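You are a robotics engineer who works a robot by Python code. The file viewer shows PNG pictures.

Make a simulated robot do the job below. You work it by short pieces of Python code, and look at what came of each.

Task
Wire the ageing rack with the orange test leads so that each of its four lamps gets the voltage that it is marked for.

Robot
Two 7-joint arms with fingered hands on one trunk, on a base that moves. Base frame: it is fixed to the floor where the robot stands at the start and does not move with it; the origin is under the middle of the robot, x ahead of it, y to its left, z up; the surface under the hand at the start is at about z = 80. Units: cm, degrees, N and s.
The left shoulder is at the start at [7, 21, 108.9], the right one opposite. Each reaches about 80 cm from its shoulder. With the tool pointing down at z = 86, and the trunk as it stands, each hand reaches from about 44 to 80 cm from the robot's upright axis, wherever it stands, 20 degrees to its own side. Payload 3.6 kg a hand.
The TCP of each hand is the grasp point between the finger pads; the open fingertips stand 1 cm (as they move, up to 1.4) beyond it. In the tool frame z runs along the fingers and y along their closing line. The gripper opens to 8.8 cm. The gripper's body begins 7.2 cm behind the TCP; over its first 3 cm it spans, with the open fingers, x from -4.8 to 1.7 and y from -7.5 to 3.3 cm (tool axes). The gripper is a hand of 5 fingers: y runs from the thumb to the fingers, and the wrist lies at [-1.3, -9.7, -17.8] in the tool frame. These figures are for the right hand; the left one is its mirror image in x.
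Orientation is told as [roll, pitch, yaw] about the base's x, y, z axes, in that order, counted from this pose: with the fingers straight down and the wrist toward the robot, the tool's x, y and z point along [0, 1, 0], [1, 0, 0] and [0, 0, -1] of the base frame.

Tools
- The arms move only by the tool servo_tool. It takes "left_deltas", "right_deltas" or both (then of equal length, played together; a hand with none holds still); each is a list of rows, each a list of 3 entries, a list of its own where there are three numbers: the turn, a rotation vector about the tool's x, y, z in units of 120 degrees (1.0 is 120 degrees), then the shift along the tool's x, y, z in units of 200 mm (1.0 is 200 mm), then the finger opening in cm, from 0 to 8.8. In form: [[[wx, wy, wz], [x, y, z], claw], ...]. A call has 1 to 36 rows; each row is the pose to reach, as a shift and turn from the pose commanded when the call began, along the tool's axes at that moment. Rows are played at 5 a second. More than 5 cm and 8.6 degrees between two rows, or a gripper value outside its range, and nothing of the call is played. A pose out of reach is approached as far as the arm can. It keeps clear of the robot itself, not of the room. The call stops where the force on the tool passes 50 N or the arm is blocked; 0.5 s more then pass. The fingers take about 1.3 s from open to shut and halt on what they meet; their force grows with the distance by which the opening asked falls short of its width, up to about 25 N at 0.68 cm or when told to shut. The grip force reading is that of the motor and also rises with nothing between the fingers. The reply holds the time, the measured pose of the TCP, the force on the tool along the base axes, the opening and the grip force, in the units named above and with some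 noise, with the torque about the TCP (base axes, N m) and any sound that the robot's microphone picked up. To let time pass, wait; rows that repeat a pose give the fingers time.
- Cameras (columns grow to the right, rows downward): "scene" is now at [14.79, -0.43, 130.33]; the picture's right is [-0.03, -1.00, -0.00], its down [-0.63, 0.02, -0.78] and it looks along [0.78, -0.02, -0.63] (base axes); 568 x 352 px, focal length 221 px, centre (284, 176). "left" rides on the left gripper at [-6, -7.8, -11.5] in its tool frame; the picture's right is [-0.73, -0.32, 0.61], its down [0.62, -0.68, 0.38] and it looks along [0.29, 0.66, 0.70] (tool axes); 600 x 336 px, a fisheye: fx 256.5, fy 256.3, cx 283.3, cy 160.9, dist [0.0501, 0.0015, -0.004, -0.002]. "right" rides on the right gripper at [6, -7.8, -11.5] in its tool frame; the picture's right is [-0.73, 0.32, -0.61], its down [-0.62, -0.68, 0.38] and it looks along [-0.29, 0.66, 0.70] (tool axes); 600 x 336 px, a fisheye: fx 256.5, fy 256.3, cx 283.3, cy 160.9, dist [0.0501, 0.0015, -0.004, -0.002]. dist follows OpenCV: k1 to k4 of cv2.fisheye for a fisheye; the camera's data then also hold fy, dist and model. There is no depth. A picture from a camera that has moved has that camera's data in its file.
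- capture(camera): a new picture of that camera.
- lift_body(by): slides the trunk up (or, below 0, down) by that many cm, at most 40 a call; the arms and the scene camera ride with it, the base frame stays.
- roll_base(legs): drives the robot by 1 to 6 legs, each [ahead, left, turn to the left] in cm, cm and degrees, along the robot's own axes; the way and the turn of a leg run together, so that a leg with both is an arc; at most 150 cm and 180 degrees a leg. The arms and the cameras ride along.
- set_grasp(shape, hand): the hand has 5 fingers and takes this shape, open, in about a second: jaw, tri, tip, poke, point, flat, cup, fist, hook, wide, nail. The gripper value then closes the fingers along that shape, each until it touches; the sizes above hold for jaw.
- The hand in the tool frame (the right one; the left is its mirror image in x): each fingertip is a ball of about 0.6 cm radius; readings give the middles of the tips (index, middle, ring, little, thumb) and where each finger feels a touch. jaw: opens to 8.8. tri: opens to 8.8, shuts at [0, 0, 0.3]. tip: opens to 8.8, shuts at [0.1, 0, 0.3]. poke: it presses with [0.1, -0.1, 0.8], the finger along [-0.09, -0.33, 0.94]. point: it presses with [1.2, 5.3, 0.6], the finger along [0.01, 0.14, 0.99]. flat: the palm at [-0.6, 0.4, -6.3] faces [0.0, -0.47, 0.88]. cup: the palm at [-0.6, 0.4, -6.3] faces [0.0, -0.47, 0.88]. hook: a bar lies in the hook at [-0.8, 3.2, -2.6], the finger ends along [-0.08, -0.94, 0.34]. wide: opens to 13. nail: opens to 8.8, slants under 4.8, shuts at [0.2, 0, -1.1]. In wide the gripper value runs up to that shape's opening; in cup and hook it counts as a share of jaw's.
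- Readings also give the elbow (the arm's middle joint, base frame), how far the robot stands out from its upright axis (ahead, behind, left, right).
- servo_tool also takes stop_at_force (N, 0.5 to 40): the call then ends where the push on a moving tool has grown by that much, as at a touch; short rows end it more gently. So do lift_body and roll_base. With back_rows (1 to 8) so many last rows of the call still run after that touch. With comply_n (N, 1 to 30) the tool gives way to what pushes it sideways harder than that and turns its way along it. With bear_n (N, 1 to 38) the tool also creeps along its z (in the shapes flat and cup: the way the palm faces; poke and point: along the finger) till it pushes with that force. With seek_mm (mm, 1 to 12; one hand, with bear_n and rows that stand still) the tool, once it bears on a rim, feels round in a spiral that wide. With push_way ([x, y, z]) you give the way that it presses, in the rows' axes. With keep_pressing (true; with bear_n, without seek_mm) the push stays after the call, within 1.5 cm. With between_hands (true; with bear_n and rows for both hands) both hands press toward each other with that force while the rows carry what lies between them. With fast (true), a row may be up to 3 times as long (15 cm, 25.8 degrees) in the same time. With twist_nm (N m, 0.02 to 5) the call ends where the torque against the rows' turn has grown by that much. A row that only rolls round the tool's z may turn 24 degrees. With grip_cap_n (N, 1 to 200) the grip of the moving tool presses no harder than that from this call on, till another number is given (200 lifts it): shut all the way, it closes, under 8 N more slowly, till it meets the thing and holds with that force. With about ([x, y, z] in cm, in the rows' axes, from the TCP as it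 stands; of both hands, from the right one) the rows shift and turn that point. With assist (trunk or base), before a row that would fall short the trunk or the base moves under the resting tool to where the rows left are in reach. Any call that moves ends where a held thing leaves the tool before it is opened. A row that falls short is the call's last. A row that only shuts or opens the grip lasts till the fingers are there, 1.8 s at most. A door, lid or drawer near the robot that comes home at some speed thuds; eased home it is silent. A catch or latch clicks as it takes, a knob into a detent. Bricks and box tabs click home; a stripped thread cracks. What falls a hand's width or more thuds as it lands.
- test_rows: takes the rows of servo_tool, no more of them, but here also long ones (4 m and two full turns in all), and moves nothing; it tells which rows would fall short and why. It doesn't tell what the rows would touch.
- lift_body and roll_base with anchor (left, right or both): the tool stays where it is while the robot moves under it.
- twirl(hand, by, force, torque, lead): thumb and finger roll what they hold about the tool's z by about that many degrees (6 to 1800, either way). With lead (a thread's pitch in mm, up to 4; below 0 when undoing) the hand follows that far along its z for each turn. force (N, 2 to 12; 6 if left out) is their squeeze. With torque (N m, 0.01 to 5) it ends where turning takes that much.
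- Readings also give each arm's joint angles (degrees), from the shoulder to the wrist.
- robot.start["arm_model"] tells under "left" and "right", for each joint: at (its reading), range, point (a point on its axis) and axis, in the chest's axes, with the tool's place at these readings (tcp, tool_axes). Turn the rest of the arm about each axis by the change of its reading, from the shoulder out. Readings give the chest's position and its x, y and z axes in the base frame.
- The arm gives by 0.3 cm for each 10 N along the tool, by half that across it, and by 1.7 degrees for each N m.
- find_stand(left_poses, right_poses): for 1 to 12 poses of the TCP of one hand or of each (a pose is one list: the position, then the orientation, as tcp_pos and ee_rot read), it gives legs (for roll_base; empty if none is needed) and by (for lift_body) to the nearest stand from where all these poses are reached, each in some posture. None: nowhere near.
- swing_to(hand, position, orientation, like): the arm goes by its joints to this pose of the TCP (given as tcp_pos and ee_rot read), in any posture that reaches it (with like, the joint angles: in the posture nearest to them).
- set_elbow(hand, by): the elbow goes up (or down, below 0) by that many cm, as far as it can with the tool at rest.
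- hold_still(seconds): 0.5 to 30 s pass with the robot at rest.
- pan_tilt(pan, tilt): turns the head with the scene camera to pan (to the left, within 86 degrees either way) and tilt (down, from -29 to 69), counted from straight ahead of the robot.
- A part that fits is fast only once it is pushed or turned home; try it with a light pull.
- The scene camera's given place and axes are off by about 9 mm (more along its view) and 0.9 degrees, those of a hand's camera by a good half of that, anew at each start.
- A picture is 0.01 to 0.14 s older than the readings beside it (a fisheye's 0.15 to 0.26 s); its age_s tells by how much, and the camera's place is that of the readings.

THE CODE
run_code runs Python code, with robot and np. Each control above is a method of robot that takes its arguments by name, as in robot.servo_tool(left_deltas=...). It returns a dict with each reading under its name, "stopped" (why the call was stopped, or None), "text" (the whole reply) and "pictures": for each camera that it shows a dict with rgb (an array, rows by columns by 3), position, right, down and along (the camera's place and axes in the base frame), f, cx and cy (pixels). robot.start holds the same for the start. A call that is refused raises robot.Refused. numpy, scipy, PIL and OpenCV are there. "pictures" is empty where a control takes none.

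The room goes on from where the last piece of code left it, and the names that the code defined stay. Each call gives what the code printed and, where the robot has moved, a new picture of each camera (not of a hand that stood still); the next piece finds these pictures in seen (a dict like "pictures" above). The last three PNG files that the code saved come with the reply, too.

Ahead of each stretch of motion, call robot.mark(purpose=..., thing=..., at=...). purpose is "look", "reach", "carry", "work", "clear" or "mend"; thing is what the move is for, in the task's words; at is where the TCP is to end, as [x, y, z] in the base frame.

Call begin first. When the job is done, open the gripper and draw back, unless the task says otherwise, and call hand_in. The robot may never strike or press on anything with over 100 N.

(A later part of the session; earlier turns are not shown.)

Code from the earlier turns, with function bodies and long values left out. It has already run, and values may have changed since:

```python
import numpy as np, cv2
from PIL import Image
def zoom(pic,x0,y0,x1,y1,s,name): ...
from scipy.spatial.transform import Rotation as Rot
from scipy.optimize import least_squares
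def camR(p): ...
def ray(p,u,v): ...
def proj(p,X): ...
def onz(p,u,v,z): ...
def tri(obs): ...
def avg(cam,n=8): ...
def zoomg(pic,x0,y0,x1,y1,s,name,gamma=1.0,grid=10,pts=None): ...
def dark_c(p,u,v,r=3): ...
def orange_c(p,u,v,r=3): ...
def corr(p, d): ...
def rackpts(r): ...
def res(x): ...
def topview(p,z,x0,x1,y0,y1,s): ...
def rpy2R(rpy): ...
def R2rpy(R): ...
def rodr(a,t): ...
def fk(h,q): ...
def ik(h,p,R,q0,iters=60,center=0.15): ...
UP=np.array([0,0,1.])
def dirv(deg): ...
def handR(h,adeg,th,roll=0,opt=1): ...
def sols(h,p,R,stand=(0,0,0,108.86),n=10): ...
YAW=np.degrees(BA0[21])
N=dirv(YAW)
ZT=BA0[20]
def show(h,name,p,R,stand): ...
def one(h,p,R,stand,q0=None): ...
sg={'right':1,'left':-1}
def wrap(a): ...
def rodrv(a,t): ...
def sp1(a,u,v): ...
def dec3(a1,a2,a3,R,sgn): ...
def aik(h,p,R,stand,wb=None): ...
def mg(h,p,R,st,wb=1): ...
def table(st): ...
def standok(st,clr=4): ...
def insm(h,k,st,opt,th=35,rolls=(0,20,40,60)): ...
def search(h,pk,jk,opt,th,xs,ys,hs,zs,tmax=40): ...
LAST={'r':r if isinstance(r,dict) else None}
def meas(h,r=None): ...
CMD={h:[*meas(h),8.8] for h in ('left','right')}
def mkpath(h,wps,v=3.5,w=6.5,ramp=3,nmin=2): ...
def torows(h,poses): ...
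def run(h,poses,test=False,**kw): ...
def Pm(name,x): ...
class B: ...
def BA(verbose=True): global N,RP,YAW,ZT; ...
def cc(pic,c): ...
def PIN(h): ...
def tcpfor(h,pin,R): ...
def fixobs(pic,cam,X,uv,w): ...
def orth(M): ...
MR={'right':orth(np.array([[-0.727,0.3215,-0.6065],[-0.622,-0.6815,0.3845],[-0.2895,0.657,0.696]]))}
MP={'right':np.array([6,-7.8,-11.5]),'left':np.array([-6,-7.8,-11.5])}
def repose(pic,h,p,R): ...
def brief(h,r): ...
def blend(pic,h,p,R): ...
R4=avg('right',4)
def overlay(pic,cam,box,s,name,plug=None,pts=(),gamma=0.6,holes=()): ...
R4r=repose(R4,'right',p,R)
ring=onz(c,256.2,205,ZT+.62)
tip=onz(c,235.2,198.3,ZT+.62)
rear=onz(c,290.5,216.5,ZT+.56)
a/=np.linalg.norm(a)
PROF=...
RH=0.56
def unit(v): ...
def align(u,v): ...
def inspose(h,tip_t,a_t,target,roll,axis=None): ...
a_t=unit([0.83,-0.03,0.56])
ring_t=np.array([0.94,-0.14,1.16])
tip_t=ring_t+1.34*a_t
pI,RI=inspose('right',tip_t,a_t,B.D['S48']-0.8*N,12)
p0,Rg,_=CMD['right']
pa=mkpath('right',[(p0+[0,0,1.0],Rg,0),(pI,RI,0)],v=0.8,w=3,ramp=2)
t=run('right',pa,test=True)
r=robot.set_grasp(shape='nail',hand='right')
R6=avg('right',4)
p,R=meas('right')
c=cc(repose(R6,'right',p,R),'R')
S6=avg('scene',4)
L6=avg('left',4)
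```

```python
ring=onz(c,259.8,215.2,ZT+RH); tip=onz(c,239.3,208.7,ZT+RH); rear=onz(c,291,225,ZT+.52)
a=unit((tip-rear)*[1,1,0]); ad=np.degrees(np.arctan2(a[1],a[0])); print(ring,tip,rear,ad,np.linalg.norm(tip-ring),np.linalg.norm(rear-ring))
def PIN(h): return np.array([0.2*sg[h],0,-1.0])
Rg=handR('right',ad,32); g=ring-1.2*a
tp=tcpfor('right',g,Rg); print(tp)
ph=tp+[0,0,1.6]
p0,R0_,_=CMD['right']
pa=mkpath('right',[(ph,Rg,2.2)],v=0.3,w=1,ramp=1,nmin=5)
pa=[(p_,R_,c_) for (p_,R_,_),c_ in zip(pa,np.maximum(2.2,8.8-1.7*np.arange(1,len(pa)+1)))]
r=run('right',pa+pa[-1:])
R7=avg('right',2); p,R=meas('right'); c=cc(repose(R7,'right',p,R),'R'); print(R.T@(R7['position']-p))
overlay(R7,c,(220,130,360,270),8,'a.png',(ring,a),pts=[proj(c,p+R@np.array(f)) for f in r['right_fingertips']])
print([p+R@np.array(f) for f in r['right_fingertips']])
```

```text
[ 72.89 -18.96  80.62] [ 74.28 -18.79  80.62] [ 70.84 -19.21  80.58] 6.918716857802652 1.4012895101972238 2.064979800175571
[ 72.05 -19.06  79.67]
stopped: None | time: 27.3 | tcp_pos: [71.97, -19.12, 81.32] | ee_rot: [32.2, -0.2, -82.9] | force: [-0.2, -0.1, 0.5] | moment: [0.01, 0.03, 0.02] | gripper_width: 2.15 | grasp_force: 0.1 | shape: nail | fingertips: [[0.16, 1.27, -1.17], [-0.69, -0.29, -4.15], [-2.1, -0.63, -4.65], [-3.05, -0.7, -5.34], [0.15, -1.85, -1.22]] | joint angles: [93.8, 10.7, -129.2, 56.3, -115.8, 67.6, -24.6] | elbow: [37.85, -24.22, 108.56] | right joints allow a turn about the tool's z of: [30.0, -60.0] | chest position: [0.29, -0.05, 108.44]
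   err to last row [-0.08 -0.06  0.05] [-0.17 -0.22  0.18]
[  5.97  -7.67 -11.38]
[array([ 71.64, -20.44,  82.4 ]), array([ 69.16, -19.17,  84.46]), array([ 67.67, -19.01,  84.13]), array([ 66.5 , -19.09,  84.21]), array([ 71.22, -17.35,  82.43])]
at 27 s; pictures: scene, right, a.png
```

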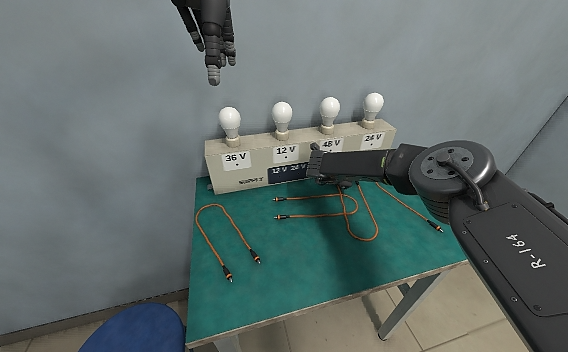

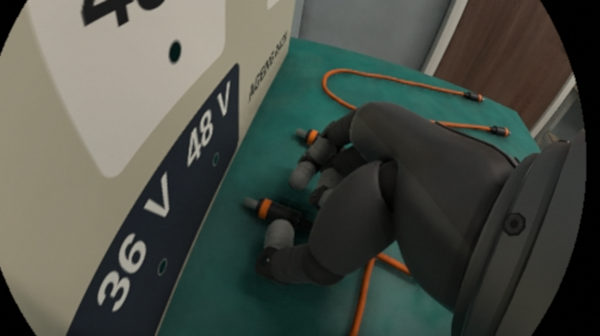

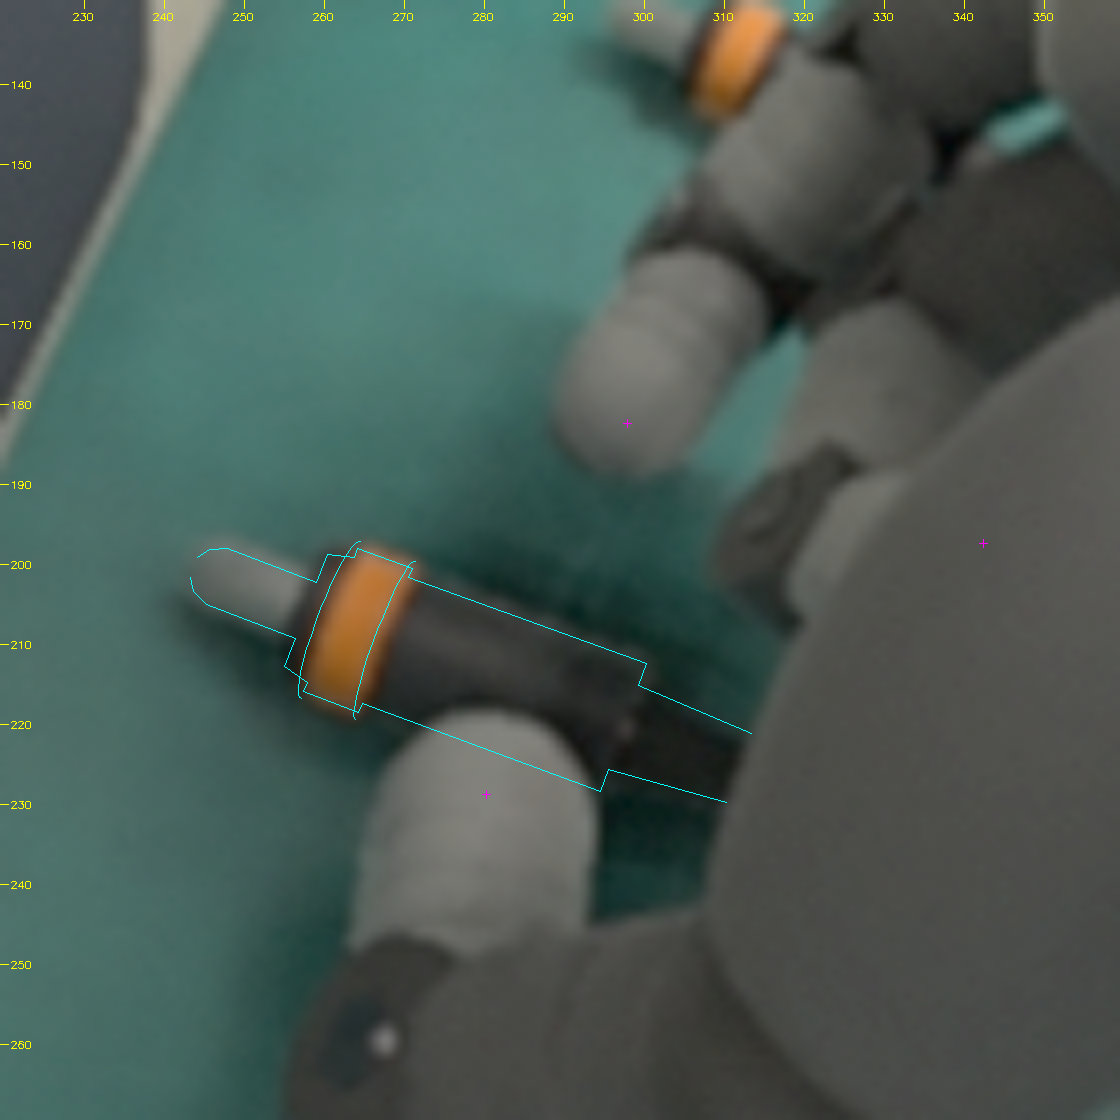

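```python
def PIN(h): return np.array([0.17*sg[h],-0.2,-1.17])
tp=tcpfor('right',np.r_[g[:2],ZT+1.15],Rg); print(tp)
run('right',[((CMD['right'][0]+tp)/2+[0.05,-0.05,0],Rg,2.2),(tp,Rg,2.2)])
down=(Rg.T@[0,0,-1.]).tolist()
r=run('right',[(tp,Rg,2.2)]*5,bear_n=3,push_way=down)
p,R=meas('right'); print([p+R@np.array(f) for f in r['right_fingertips']]); print([None if f is None or isinstance(f,str) else p+R@np.array(f) for f in r.get('right_touch',[])])
R8=avg('right',2); c=cc(repose(R8,'right',p,R),'R'); print(R.T@(R8['position']-p))
overlay(R8,c,(220,130,360,270),8,'a.png',(ring,a),pts=[proj(c,p+R@np.array(f)) for f in r['right_fingertips']])
```

```text
[ 72.19 -19.25  80.13]
stopped: None | time: 28.2 | tcp_pos: [71.99, -19.31, 80.11] | ee_rot: [32.0, -0.2, -82.9] | force: [-0.2, 1.0, -0.7] | moment: [0.02, -0.03, 0.01] | gripper_width: 2.19 | grasp_force: 0.2 | shape: nail | fingertips: [[0.17, 1.71, -1.16], [-0.68, -0.32, -3.99], [-2.11, -0.57, -4.61], [-3.0, -0.65, -5.17], [0.26, -1.69, -1.13]] | joint angles: [90.8, 11.7, -124.6, 54.9, -119.9, 68.9, -25.9] | elbow: [37.61, -24.94, 106.91] | right joints allow a turn about the tool's z of: [30.0, -60.0] | chest position: [0.37, 0.11, 108.05]
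   err to last row [-0.2  -0.06 -0.02] [-0.2  -0.02  0.18]
stopped: None | time: 29.6 | tcp_pos: [71.98, -19.27, 79.6] | ee_rot: [32.2, -0.2, -82.9] | force: [-0.3, -0.1, 2.3] | mean force: [0.28, 0.1, 0.13] | moment: [0.0, 0.02, 0.02] | gripper_width: 2.22 | grasp_force: 0.1 | shape: nail | fingertips: [[0.17, 1.71, -1.16], [-0.68, -0.32, -3.99], [-2.11, -0.57, -4.61], [-3.0, -0.65, -5.17], [0.26, -1.69, -1.13]] | touch: [-, -, -, -, [-0.18, -1.85, -0.52]] | joint angles: [90.3, 11.4, -124.6, 54.4, -120.2, 68.6, -25.7] | elbow: [37.62, -24.94, 106.58] | right joints allow a turn about the tool's z of: [30.0, -60.0] | chest position: [0.34, 0.12, 108.05]
   err to last row [-0.21 -0.02 -0.53] [-0.17 -0.22  0.18]
[array([ 71.72, -21.02,  80.68]), array([ 69.26, -19.28,  82.61]), array([ 67.7 , -19.22,  82.37]), array([ 66.65, -19.27,  82.37]), array([ 71.39, -17.64,  80.69])]
[None, None, None, None, array([ 71.33, -17.49,  79.94])]
[  5.99  -7.85 -11.51]
at 30 s; pictures: scene, right, a.png
```

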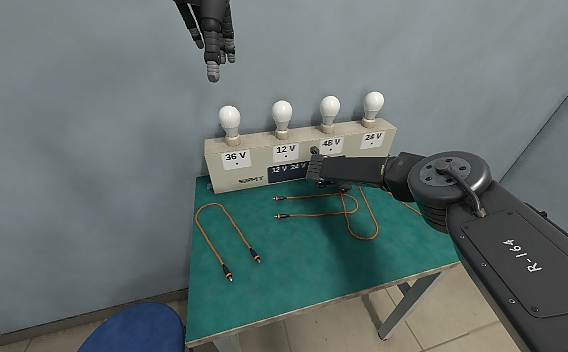

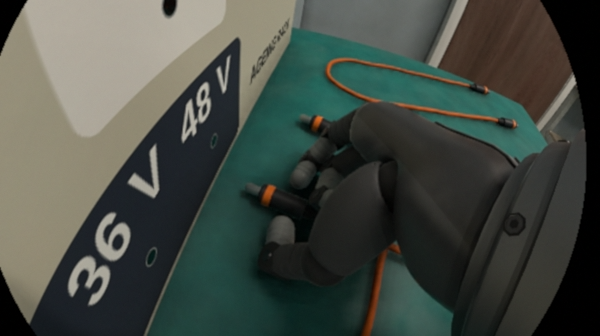

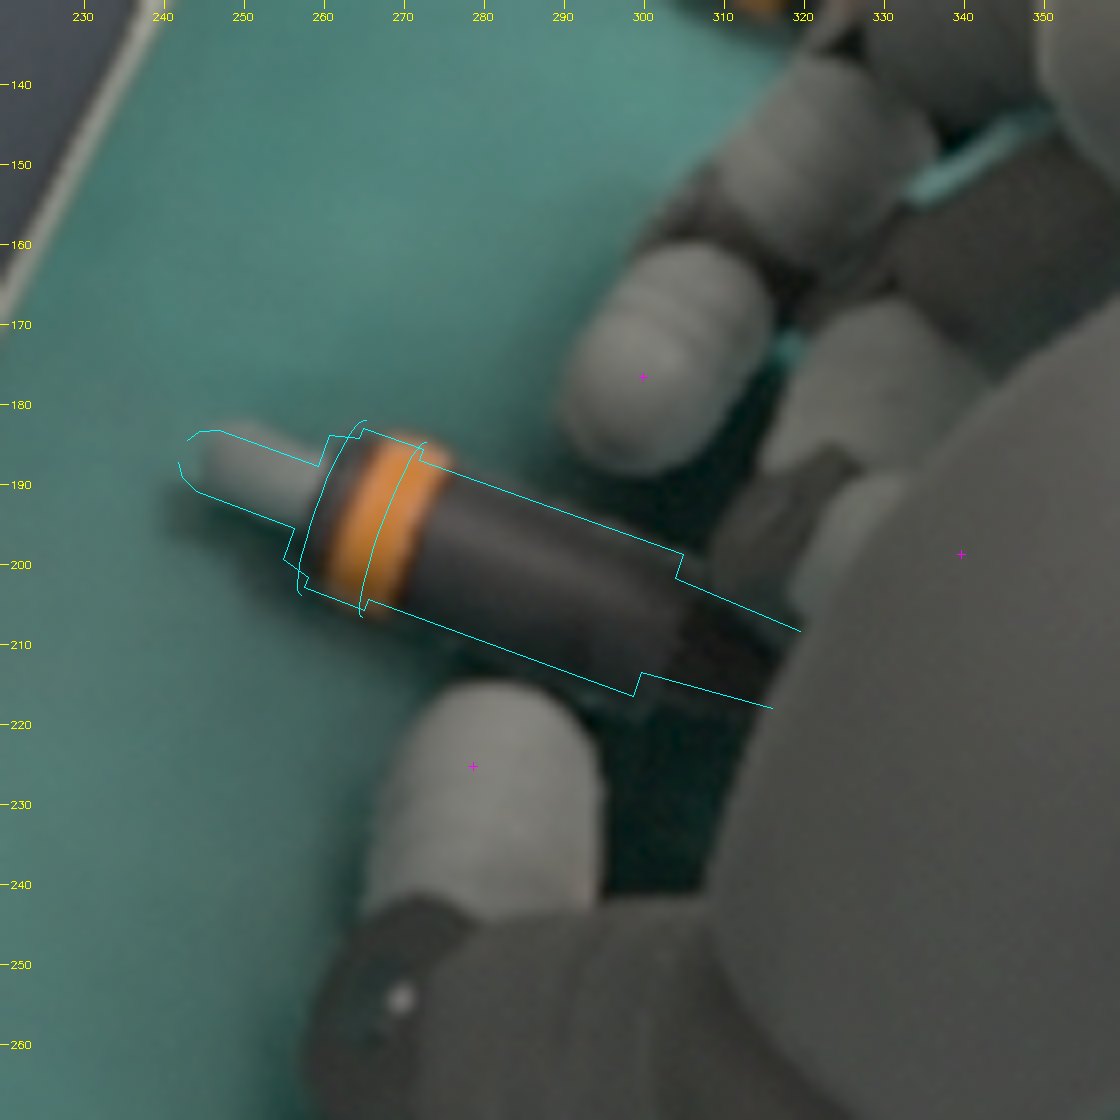

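```python
p0,R0_,_=CMD['right']
r=run('right',[(p0,R0_,0.0)]*4,bear_n=3,push_way=down,grip_cap_n=5)
p,R=meas('right'); print([p+R@np.array(f) for f in r['right_fingertips']]); print([None if f is None or isinstance(f,str) else p+R@np.array(f) for f in r.get('right_touch',[])])
R9=avg('right',2); c=cc(repose(R9,'right',p,R),'R'); print(R.T@(R9['position']-p))
overlay(R9,c,(220,130,360,270),8,'a.png',(ring,a),pts=[proj(c,p+R@np.array(f)) for f in r['right_fingertips']])
```

```text
stopped: None | time: 31.2 | tcp_pos: [72.2, -19.1, 79.57] | ee_rot: [32.2, -0.2, -82.9] | force: [0.5, 0.0, 2.0] | mean force: [0.06, 0.15, 2.35] | moment: [0.0, -0.01, -0.03] | gripper_width: 0.71 | grasp_force: 4.4 | shape: nail | fingertips: [[0.29, 0.7, -1.0], [-0.68, -0.35, -4.4], [-2.06, -0.62, -5.04], [-3.0, -0.72, -5.45], [0.24, -1.18, -1.1]] | touch: [[0.19, 0.49, -0.86], -, -, -, [0.11, -0.92, -1.01]] | joint angles: [90.2, 11.4, -124.6, 54.2, -120.2, 68.5, -25.8] | elbow: [37.6, -24.97, 106.36] | right joints allow a turn about the tool's z of: [30.0, -60.0] | chest position: [0.34, 0.12, 108.04]
   err to last row [ 0.22  0.17 -0.03] [0. 0. 0.]
[array([ 72.  , -19.83,  80.57]), array([ 69.26, -19.1 ,  82.93]), array([ 67.73, -19.02,  82.73]), array([ 66.71, -19.05,  82.58]), array([ 71.67, -17.97,  80.62])]
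[array([ 71.96, -19.62,  80.4 ]), None, None, None, array([ 71.64, -18.24,  80.48])]
[  5.89  -7.56 -11.6 ]
at 31 s; pictures: scene, right, a.png
```

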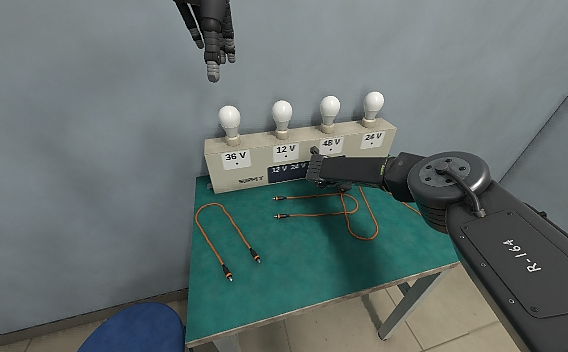

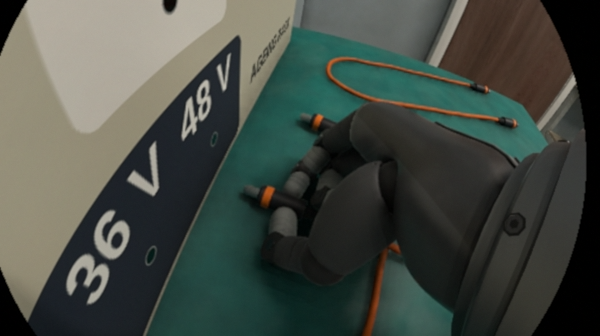

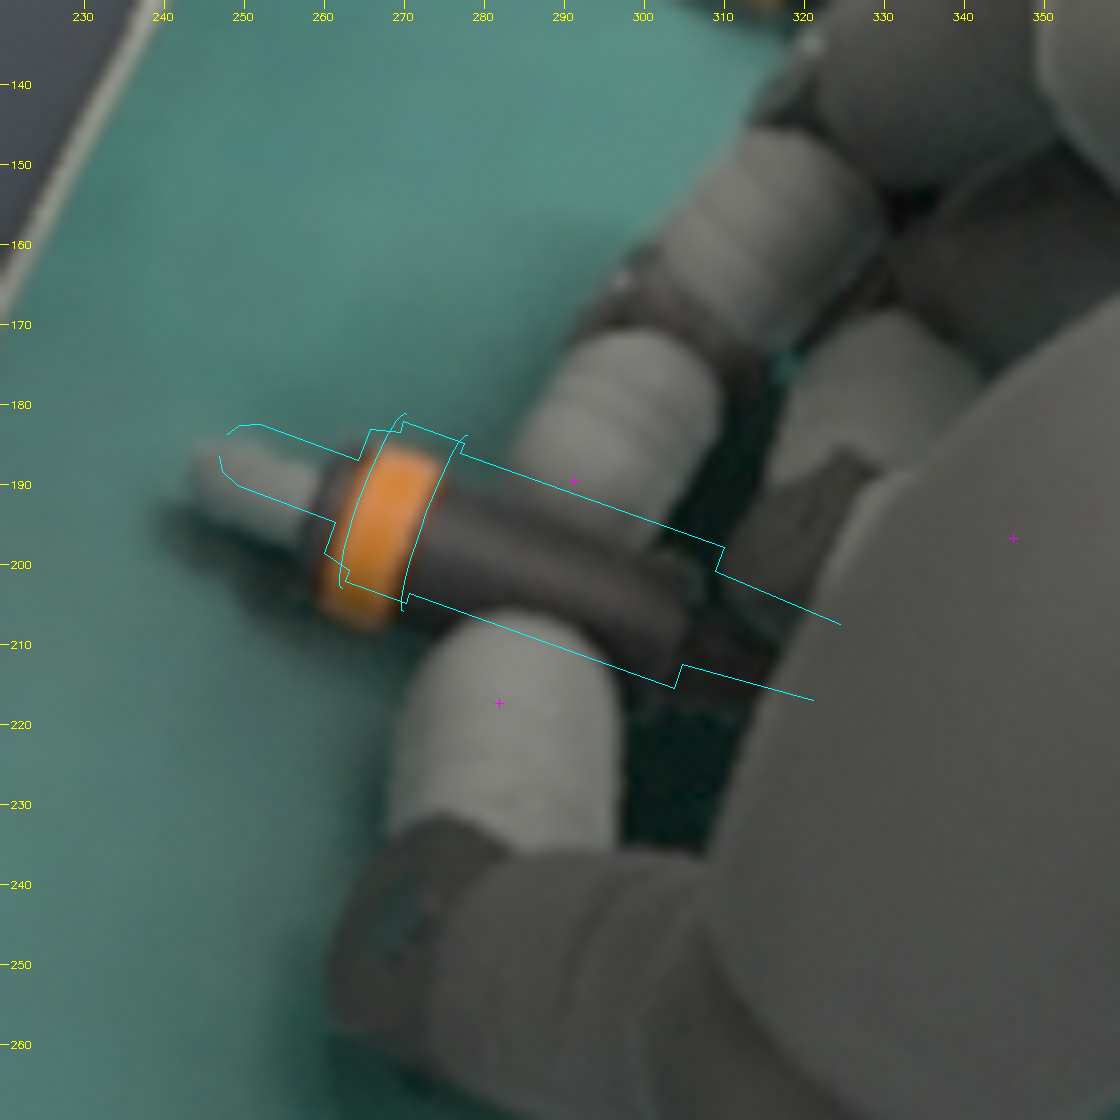

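```python
def toolcam(pic,h):
    return cc(repose(pic,h,np.zeros(3),np.eye(3)),h[0].upper())
def onplane(c,u,v,p0,n):
    o,d=ray(c,u,v); return o+d*((np.array(p0)-o)@n)/(d@n)
tc=toolcam(R9,'right'); EY=np.array([0,1.,0])
upt=R.T@UP; 
for nm,uv in (('ring',(267.2,197)),('tip',(243.8,188)),('rear',(304.5,210))):
    print(nm,onplane(tc,*uv,[0,-.24,0],EY),onplane(tc,*uv,upt*(80.56-79.6),upt))
ring_t=0.5*(onplane(tc,267.2,197,[0,-.24,0],EY)+onplane(tc,267.2,197,upt*0.96,upt))
tip_t=onplane(tc,243.8,188,ring_t,upt); a_t=unit(tip_t-ring_t); print(ring_t,tip_t,a_t,np.linalg.norm(tip_t-ring_t))
pI,RI=inspose('right',tip_t,a_t,B.D['S48']-0.8*N,12)
p0,Rg,_=CMD['right']
robot.mark(purpose='carry',thing='plug of the orange test lead to the 48 V supply jack',at=pI.round(1).tolist())
pa=mkpath('right',[(p0+[0,0,1.2],Rg,0),(pI,RI,0)],v=0.8,w=3,ramp=2)
t=run('right',pa,test=True)
if 'short' not in t['text']:
    r=run('right',pa+pa[-1:],grip_cap_n=12)
    R10=avg('right',3); p,R=CMD['right'][:2]; c=cc(repose(R10,'right',p,R),'R'); print(R.T@(R10['position']-p))
    overlay(R10,c,(200,140,330,260),9,'a.png',(p+R@ring_t,R@a_t),holes=[B.D['S48']])
```

```text
ring [ 1.15 -0.24 -0.37] [ 1.17 -0.26 -0.4 ]
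tip [ 2.34 -0.24  0.34] [ 2.34 -0.24  0.34]
rear [-0.63 -0.24 -1.53] [-0.62 -0.24 -1.53]
[ 1.16 -0.25 -0.38] [ 2.34 -0.23  0.36] [0.85 0.01 0.53] 1.3905856158366694
8 rows: every row is in reach
right fingertips at the last pose, as now bent (base frame): [[73.0, -20.7, 82.9], [70.3, -20.9, 85.5], [68.8, -21.0, 85.3], [67.8, -21.1, 85.2], [72.4, -19.0, 83.5]]
stopped: None | time: 33.5 | tcp_pos: [73.16, -19.81, 82.02] | ee_rot: [32.4, 12.2, -75.8] | force: [0.1, -0.4, -0.5] | moment: [0.01, 0.01, 0.02] | gripper_width: 0.62 | grasp_force: 4.9 | shape: nail | fingertips: [[0.29, 0.7, -1.0], [-0.62, -0.21, -4.86], [-2.1, -0.41, -5.41], [-3.08, -0.58, -5.9], [0.24, -1.18, -1.1]] | touch: [[0.25, 0.32, -0.97], -, -, -, [0.2, -0.8, -1.11]] | joint angles: [93.0, 20.1, -118.6, 58.3, -113.7, 58.4, -36.8] | elbow: [36.82, -29.3, 108.55] | right joints allow a turn about the tool's z of: [30.0, -50.0] | chest position: [0.37, 0.09, 108.04]
   err to last row [-0.1  -0.17 -0.14] [ 0.18  0.03 -0.16]
[  5.73  -7.6  -11.61]
at 33 s; pictures: scene, right, a.png
```

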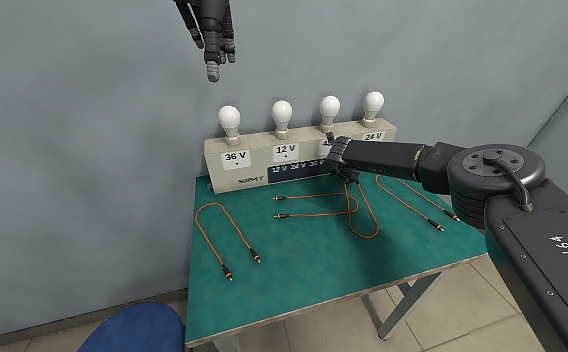

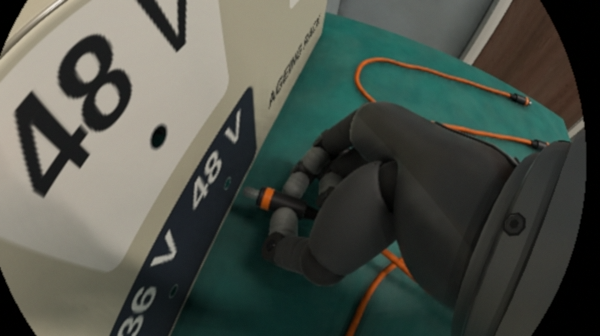

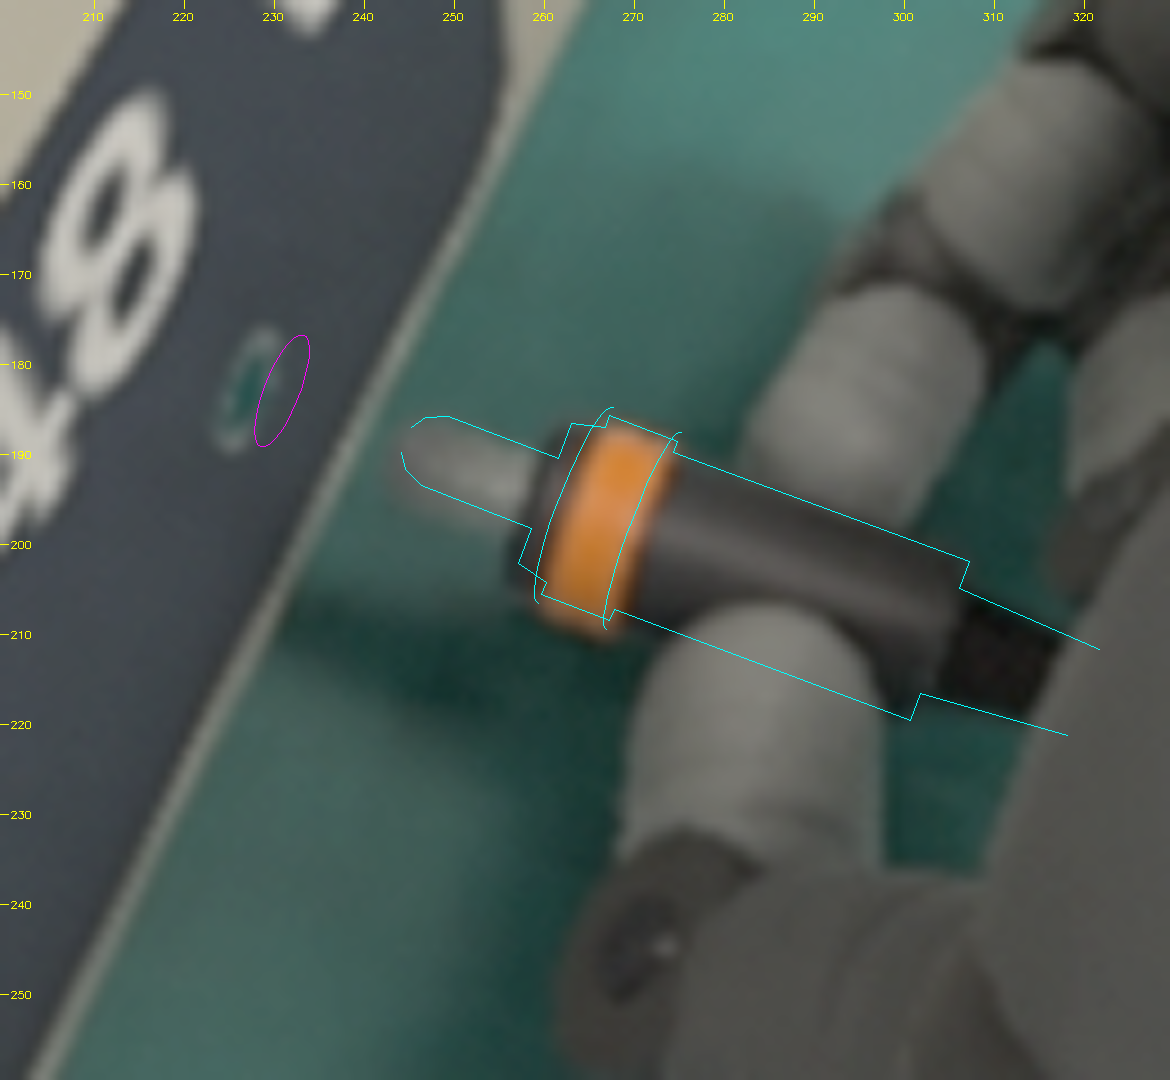

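```python
def pnp(pic,h,p,R,obs,sp=0.12,sr=0.15,D=None):
    D=D or B.D
    def f(x):
        R2_=Rot.from_rotvec(x[3:]).as_matrix()@R; c=cc(repose(pic,h,p+x[:3],R2_),h[0].upper())
        e=[(proj(c,D[k])-o[:2])/o[2] for k,o in obs.items()]
        return np.r_[np.ravel(e),x[:3]/sp,x[3:]/np.radians(sr)]
    s=least_squares(f,np.zeros(6)); x=s.x
    print('pnp dp',x[:3],'dr',np.degrees(x[3:]),'res',s.fun[:-6])
    return p+x[:3],Rot.from_rotvec(x[3:]).as_matrix()@R
def bestpose(h,pic):
    pm,Rm=meas(h); Rc=camR(pic); Rg_=orth(Rc.T@MR[h]); pg=pic['position']-Rg_@MP[h]
    return (pm+pg+CMD[h][0])/3,orth(Rm+Rg_+CMD[h][1])
def rk(v): return np.array([v@N,v@np.cross(N,UP),v[2]])   # in, right, up
zoomg(R10,140,100,240,310,6,'a.png',0.5,10)
obs={'L48':(*dark_c(R10,159,136,16),0.5),'S48':(226.9,182.8,.4),'S36':(*dark_c(R10,173.3,291,3),.7)}
print(obs)
pb,Rb=bestpose('right',R10); print(pb,CMD['right'][0])
pt,Rt=pnp(R10,'right',pb,Rb,obs)
tc=toolcam(R10,'right')
ring_t=onplane(tc,267,199,[0,-.27,0],EY); tip_t=onplane(tc,243.2,190,[0,-.26,0],EY); a_t=unit(tip_t-ring_t); print(ring_t,tip_t,a_t,np.linalg.norm(tip_t-ring_t))
print('tip-hole',rk(pt+Rt@tip_t-B.D['S48']),'axis',rk(Rt@a_t))
overlay(R10,cc(repose(R10,'right',pt,Rt),'R'),(200,140,330,260),9,'b.png',(pt+Rt@ring_t,Rt@a_t),holes=[B.D['S48']])
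```

```text
{'L48': (np.float64(158.21386727384711), np.float64(136.35790063147502), 0.5), 'S48': (226.9, 182.8, 0.4), 'S36': (np.float64(172.87507642143876), np.float64(291.2661503973914), 0.7)}
[ 73.13 -19.77  82.07] [ 73.26 -19.64  82.16]
pnp dp [-0.01 -0.01 -0.01] dr [-0.11  0.03 -0.01] res [-0.47  0.28  0.51 -0.29  0.35 -0.35]
[ 1.06 -0.27 -0.24] [ 2.26 -0.26  0.51] [0.85 0.01 0.53] 1.4224375854671347
tip-hole [-0.94  0.04 -0.26] axis [ 1.   -0.01 -0.  ]
at 33 s; pictures: a.png, b.png
```

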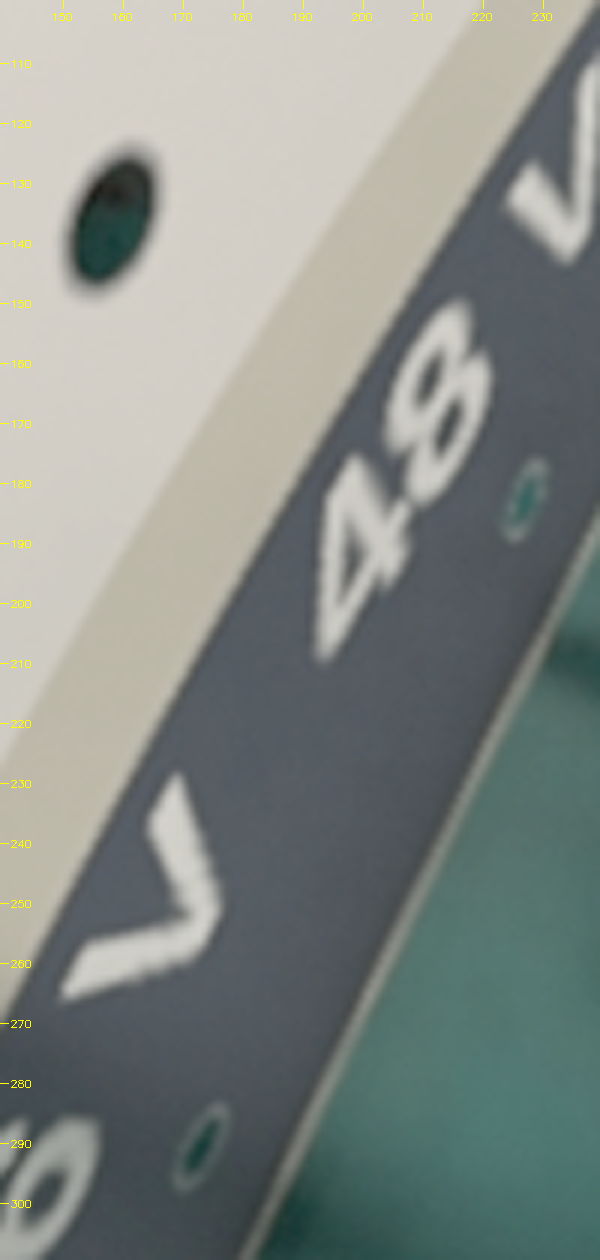

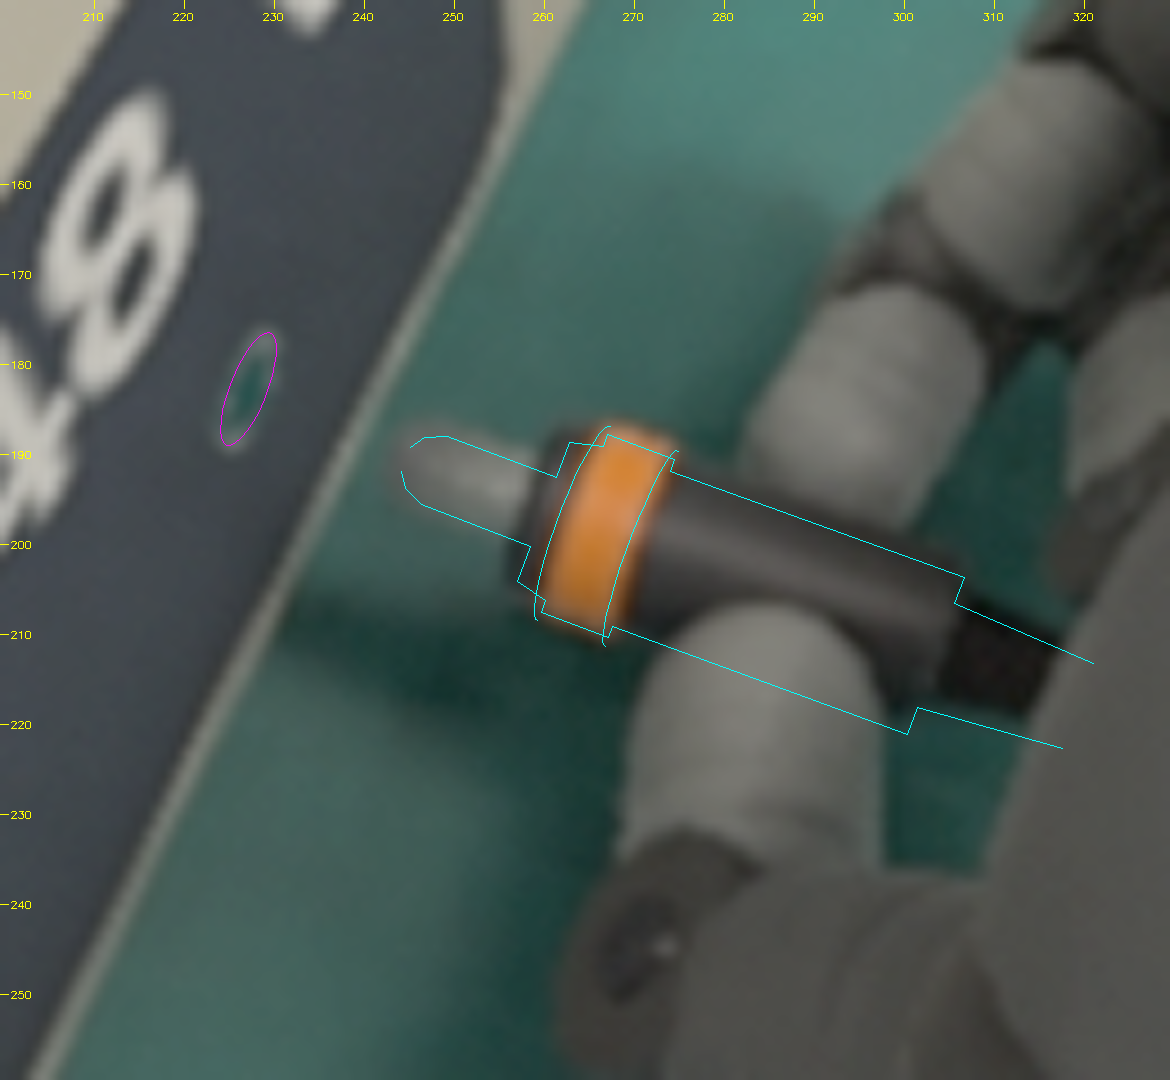

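```python
TT3=np.cross(N,UP)
p0,R0_,_=CMD['right']; d=0.72*N-0.01*TT3+0.19*UP
robot.mark(purpose='work',thing='plug into the 48 V supply jack',at=(p0+d+1.2*N).round(1).tolist())
r=run('right',[(p0+d*.5,R0_,0),(p0+d,R0_,0),(p0+d,R0_,0)],grip_cap_n=20)
R11=avg('right',3); pb,Rb=bestpose('right',R11); c=cc(repose(R11,'right',pb,Rb),'R')
print('tip-hole',rk(pb+Rb@tip_t-B.D['S48']))
overlay(R11,c,(200,140,330,260),9,'a.png',(pb+Rb@ring_t,Rb@a_t),holes=[B.D['S48']])
```

```text
stopped: None | time: 34.2 | tcp_pos: [73.67, -19.61, 82.28] | ee_rot: [32.2, 12.3, -75.8] | force: [0.3, -0.1, -0.1] | moment: [-0.02, 0.04, -0.02] | gripper_width: 0.51 | grasp_force: 9.4 | shape: nail | fingertips: [[0.29, 0.7, -1.0], [-0.62, -0.21, -4.86], [-2.13, -0.37, -5.5], [-3.08, -0.58, -5.9], [0.24, -1.18, -1.1]] | touch: [[0.3, 0.35, -1.0], -, -, -, [0.15, -0.83, -1.12]] | joint angles: [92.5, 18.8, -118.0, 55.3, -112.6, 58.2, -38.8] | elbow: [36.7, -28.61, 108.14] | right joints allow a turn about the tool's z of: [30.0, -60.0] | chest position: [0.38, 0.1, 108.04]
   err to last row [-0.29 -0.15 -0.07] [ 0.23  0.24 -0.12]
tip-hole [-0.22  0.01 -0.02]
at 34 s; pictures: scene, right, a.png
```

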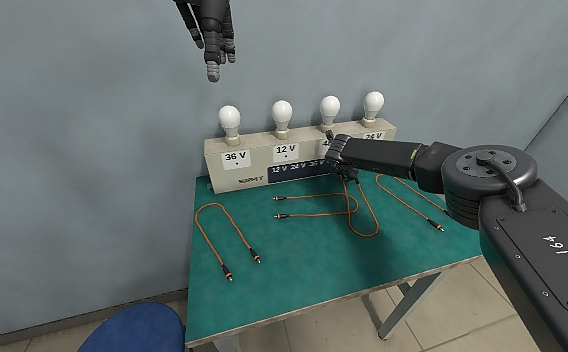

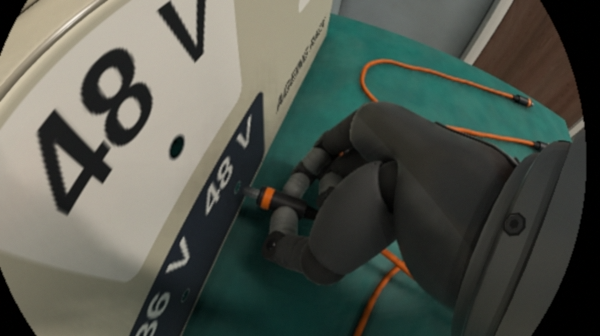

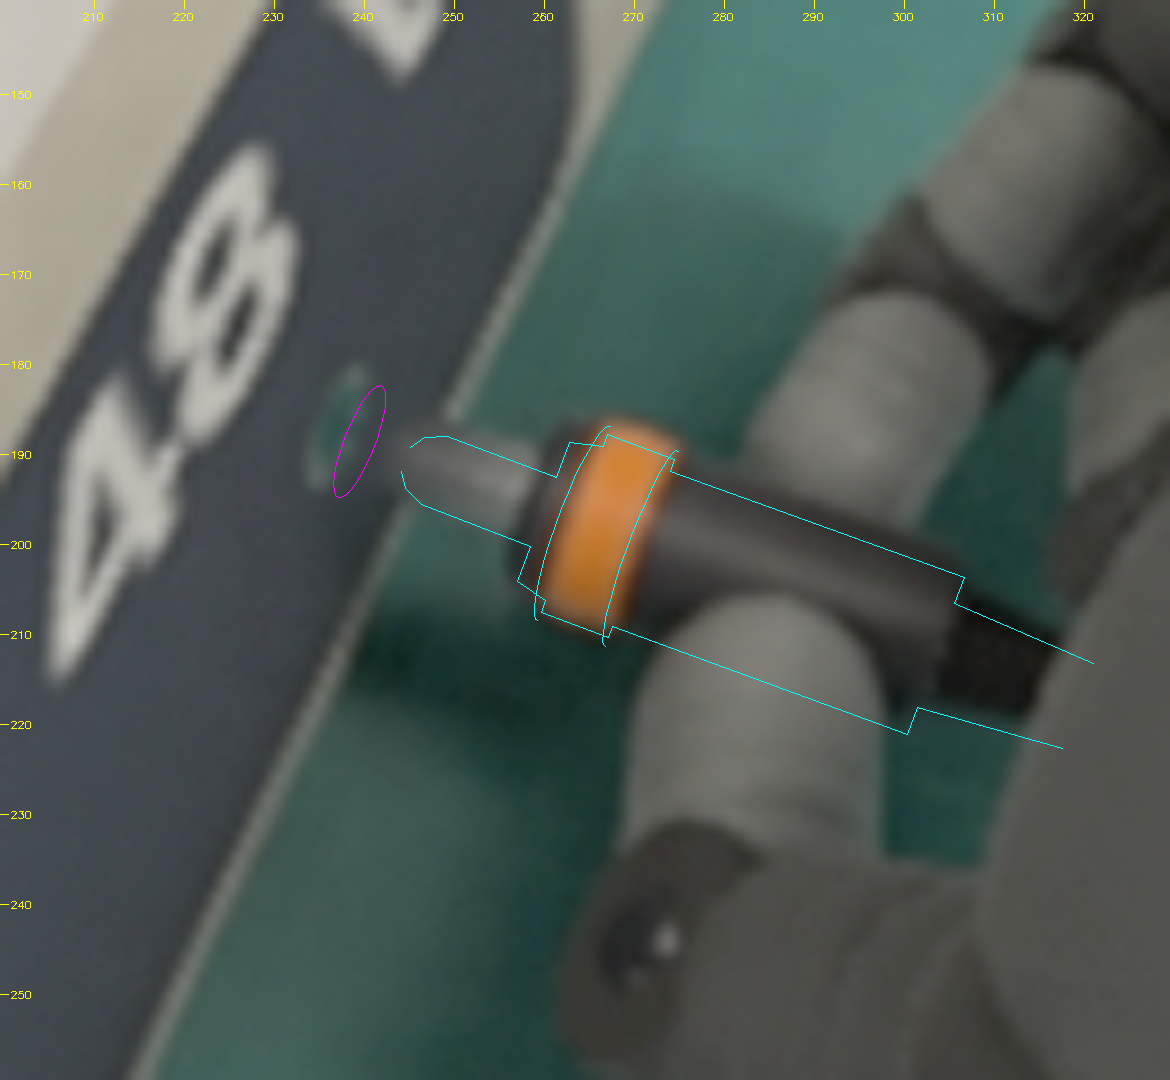

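```python
p0,R0_,_=CMD['right']; pstart=meas('right')[0]
r=run('right',[(p0,R0_,0)]*3,bear_n=12,seek_mm=4,push_way=(R0_.T@N).tolist())
print('went',rk(meas('right')[0]-pstart),'force',rk(np.array(r['right_force'])))
R12=avg('right',3); pb,Rb=bestpose('right',R12); c=cc(repose(R12,'right',pb,Rb),'R')
print('tip-hole',rk(pb+Rb@tip_t-B.D['S48']))
overlay(R12,c,(200,140,330,260),9,'a.png',(pb+Rb@ring_t,Rb@a_t),holes=[B.D['S48']])
```

```text
stopped: stopped in row 3 (right hand): it sank and bears again, or is held from two sides; the commanded pose is now the measured one | time: 42.9 | tcp_pos: [75.09, -19.2, 82.17] | ee_rot: [34.9, 12.3, -76.2] | force: [-5.4, -1.2, 0.2] | mean force: [-4.64, -1.75, -0.67] | moment: [-0.02, -0.02, -0.01] | gripper_width: 0.51 | grasp_force: 20.6 | shape: nail | fingertips: [[0.29, 0.7, -1.0], [-0.68, -0.27, -5.04], [-2.13, -0.37, -5.5], [-3.07, -0.53, -6.05], [0.23, -1.07, -1.18]] | touch: [[0.44, 0.37, -0.82], -, -, -, [0.34, -0.69, -0.9]] | joint angles: [90.8, 16.4, -117.5, 50.2, -113.5, 56.1, -38.1] | elbow: [36.83, -27.04, 107.33] | right joints allow a turn about the tool's z of: [20.0, -50.0] | the right tool went since the first touch: [0.74, 0.25, -0.09] | chest position: [0.32, 0.1, 108.05] | heard: snap | stopped in row 3 (right hand): it sank and bears again, or is held from two sides; the commanded pose is now the measured one
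   err to last row [ 1.13  0.26 -0.18] [ 0.87 -2.32 -1.09]
went [ 1.48 -0.07 -0.11] force [-5.53 -0.09  0.2 ]
tip-hole [ 1.04  0.01 -0.05]
at 43 s; pictures: scene, right, a.png
```

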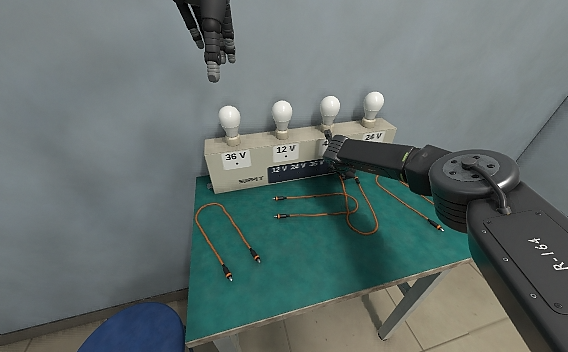

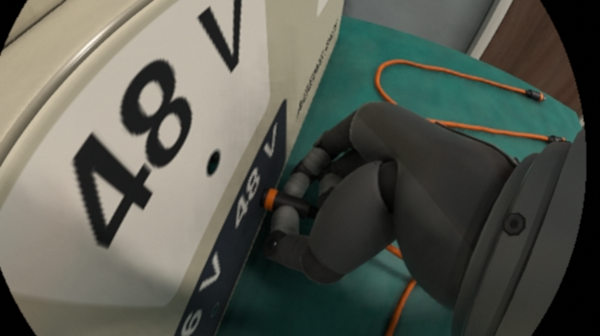

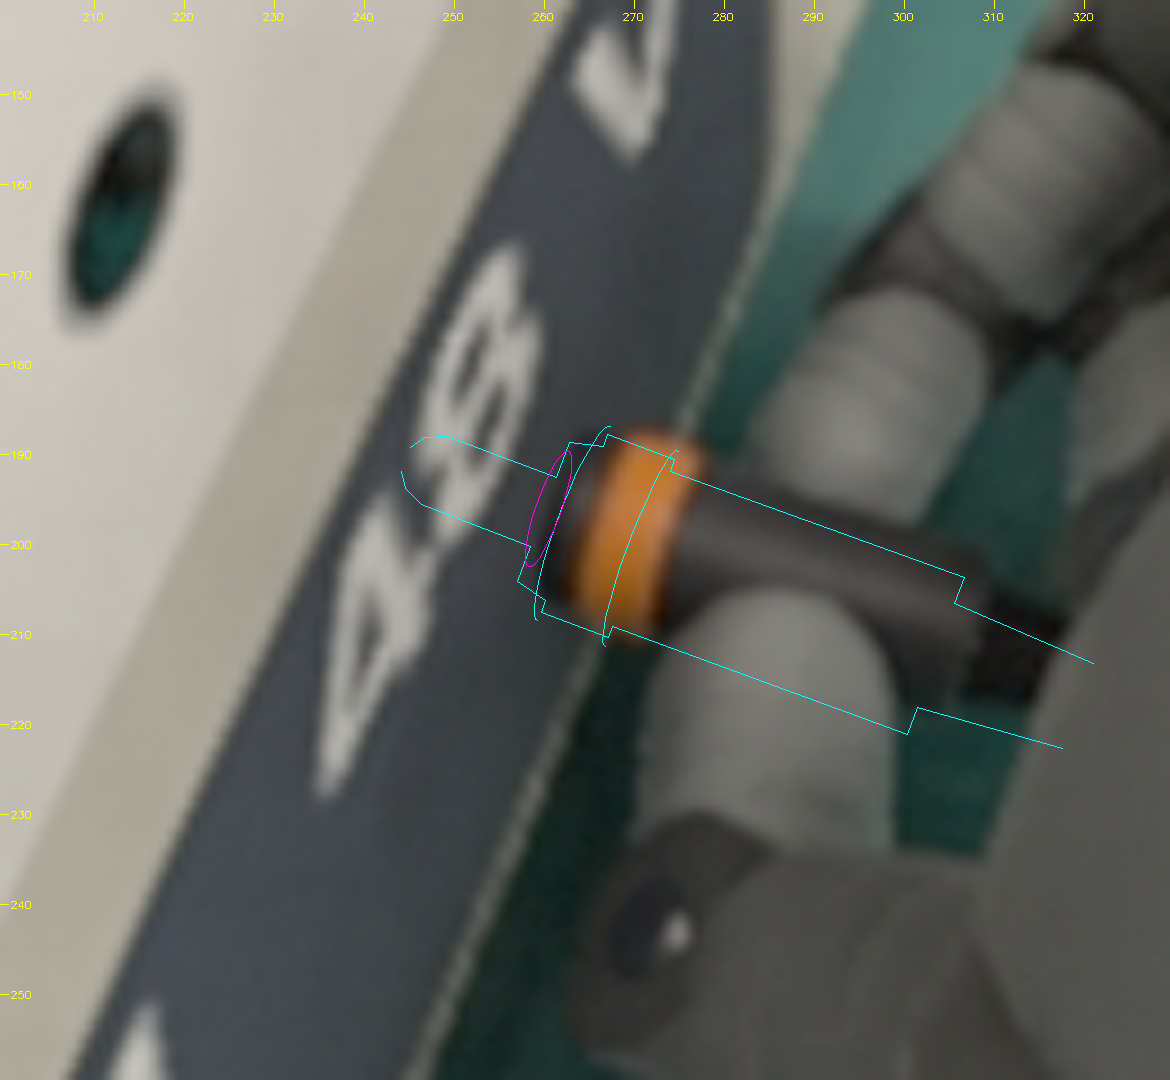

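```python
p0,R0_,_=CMD['right']
r=run('right',[(p0-0.08*N,R0_,0),(p0-0.16*N,R0_,0)]+[(p0-0.2*N,R0_,0)]*3)
print('force',rk(np.array(r['right_mean force'])))
R13=avg('right',2); pb,Rb=bestpose('right',R13); c=cc(repose(R13,'right',pb,Rb),'R')
overlay(R13,c,(200,140,330,260),9,'a.png',(pb+Rb@ring_t,Rb@a_t),holes=[B.D['S48']])
S13=avg('scene',4); Image.fromarray(topview(cc(S13,'S'),ZT+.3,30,90,-55,25,13)).save('b.png')
```

```text
stopped: None | time: 44.3 | tcp_pos: [75.02, -19.36, 82.15] | ee_rot: [34.8, 12.3, -76.2] | force: [-2.7, -0.4, -0.2] | mean force: [-1.46, -0.52, -0.38] | moment: [0.06, -0.03, 0.02] | gripper_width: 0.49 | grasp_force: 9.2 | shape: nail | fingertips: [[0.44, 0.73, -1.02], [-0.68, -0.27, -5.04], [-2.13, -0.37, -5.5], [-3.07, -0.53, -6.05], [0.43, -1.14, -1.09]] | touch: [[0.44, 0.22, -0.77], -, -, -, [0.34, -0.78, -0.98]] | joint angles: [91.0, 16.8, -117.7, 51.2, -113.8, 56.2, -37.5] | elbow: [37.16, -27.4, 107.7] | right joints allow a turn about the tool's z of: [20.0, -50.0] | chest position: [0.34, 0.08, 108.04]
   err to last row [ 0.12 -0.11 -0.02] [-0.02  0.09  0.02]
force [-1.54  0.17 -0.38]
at 44 s; pictures: scene, a.png, b.png
```

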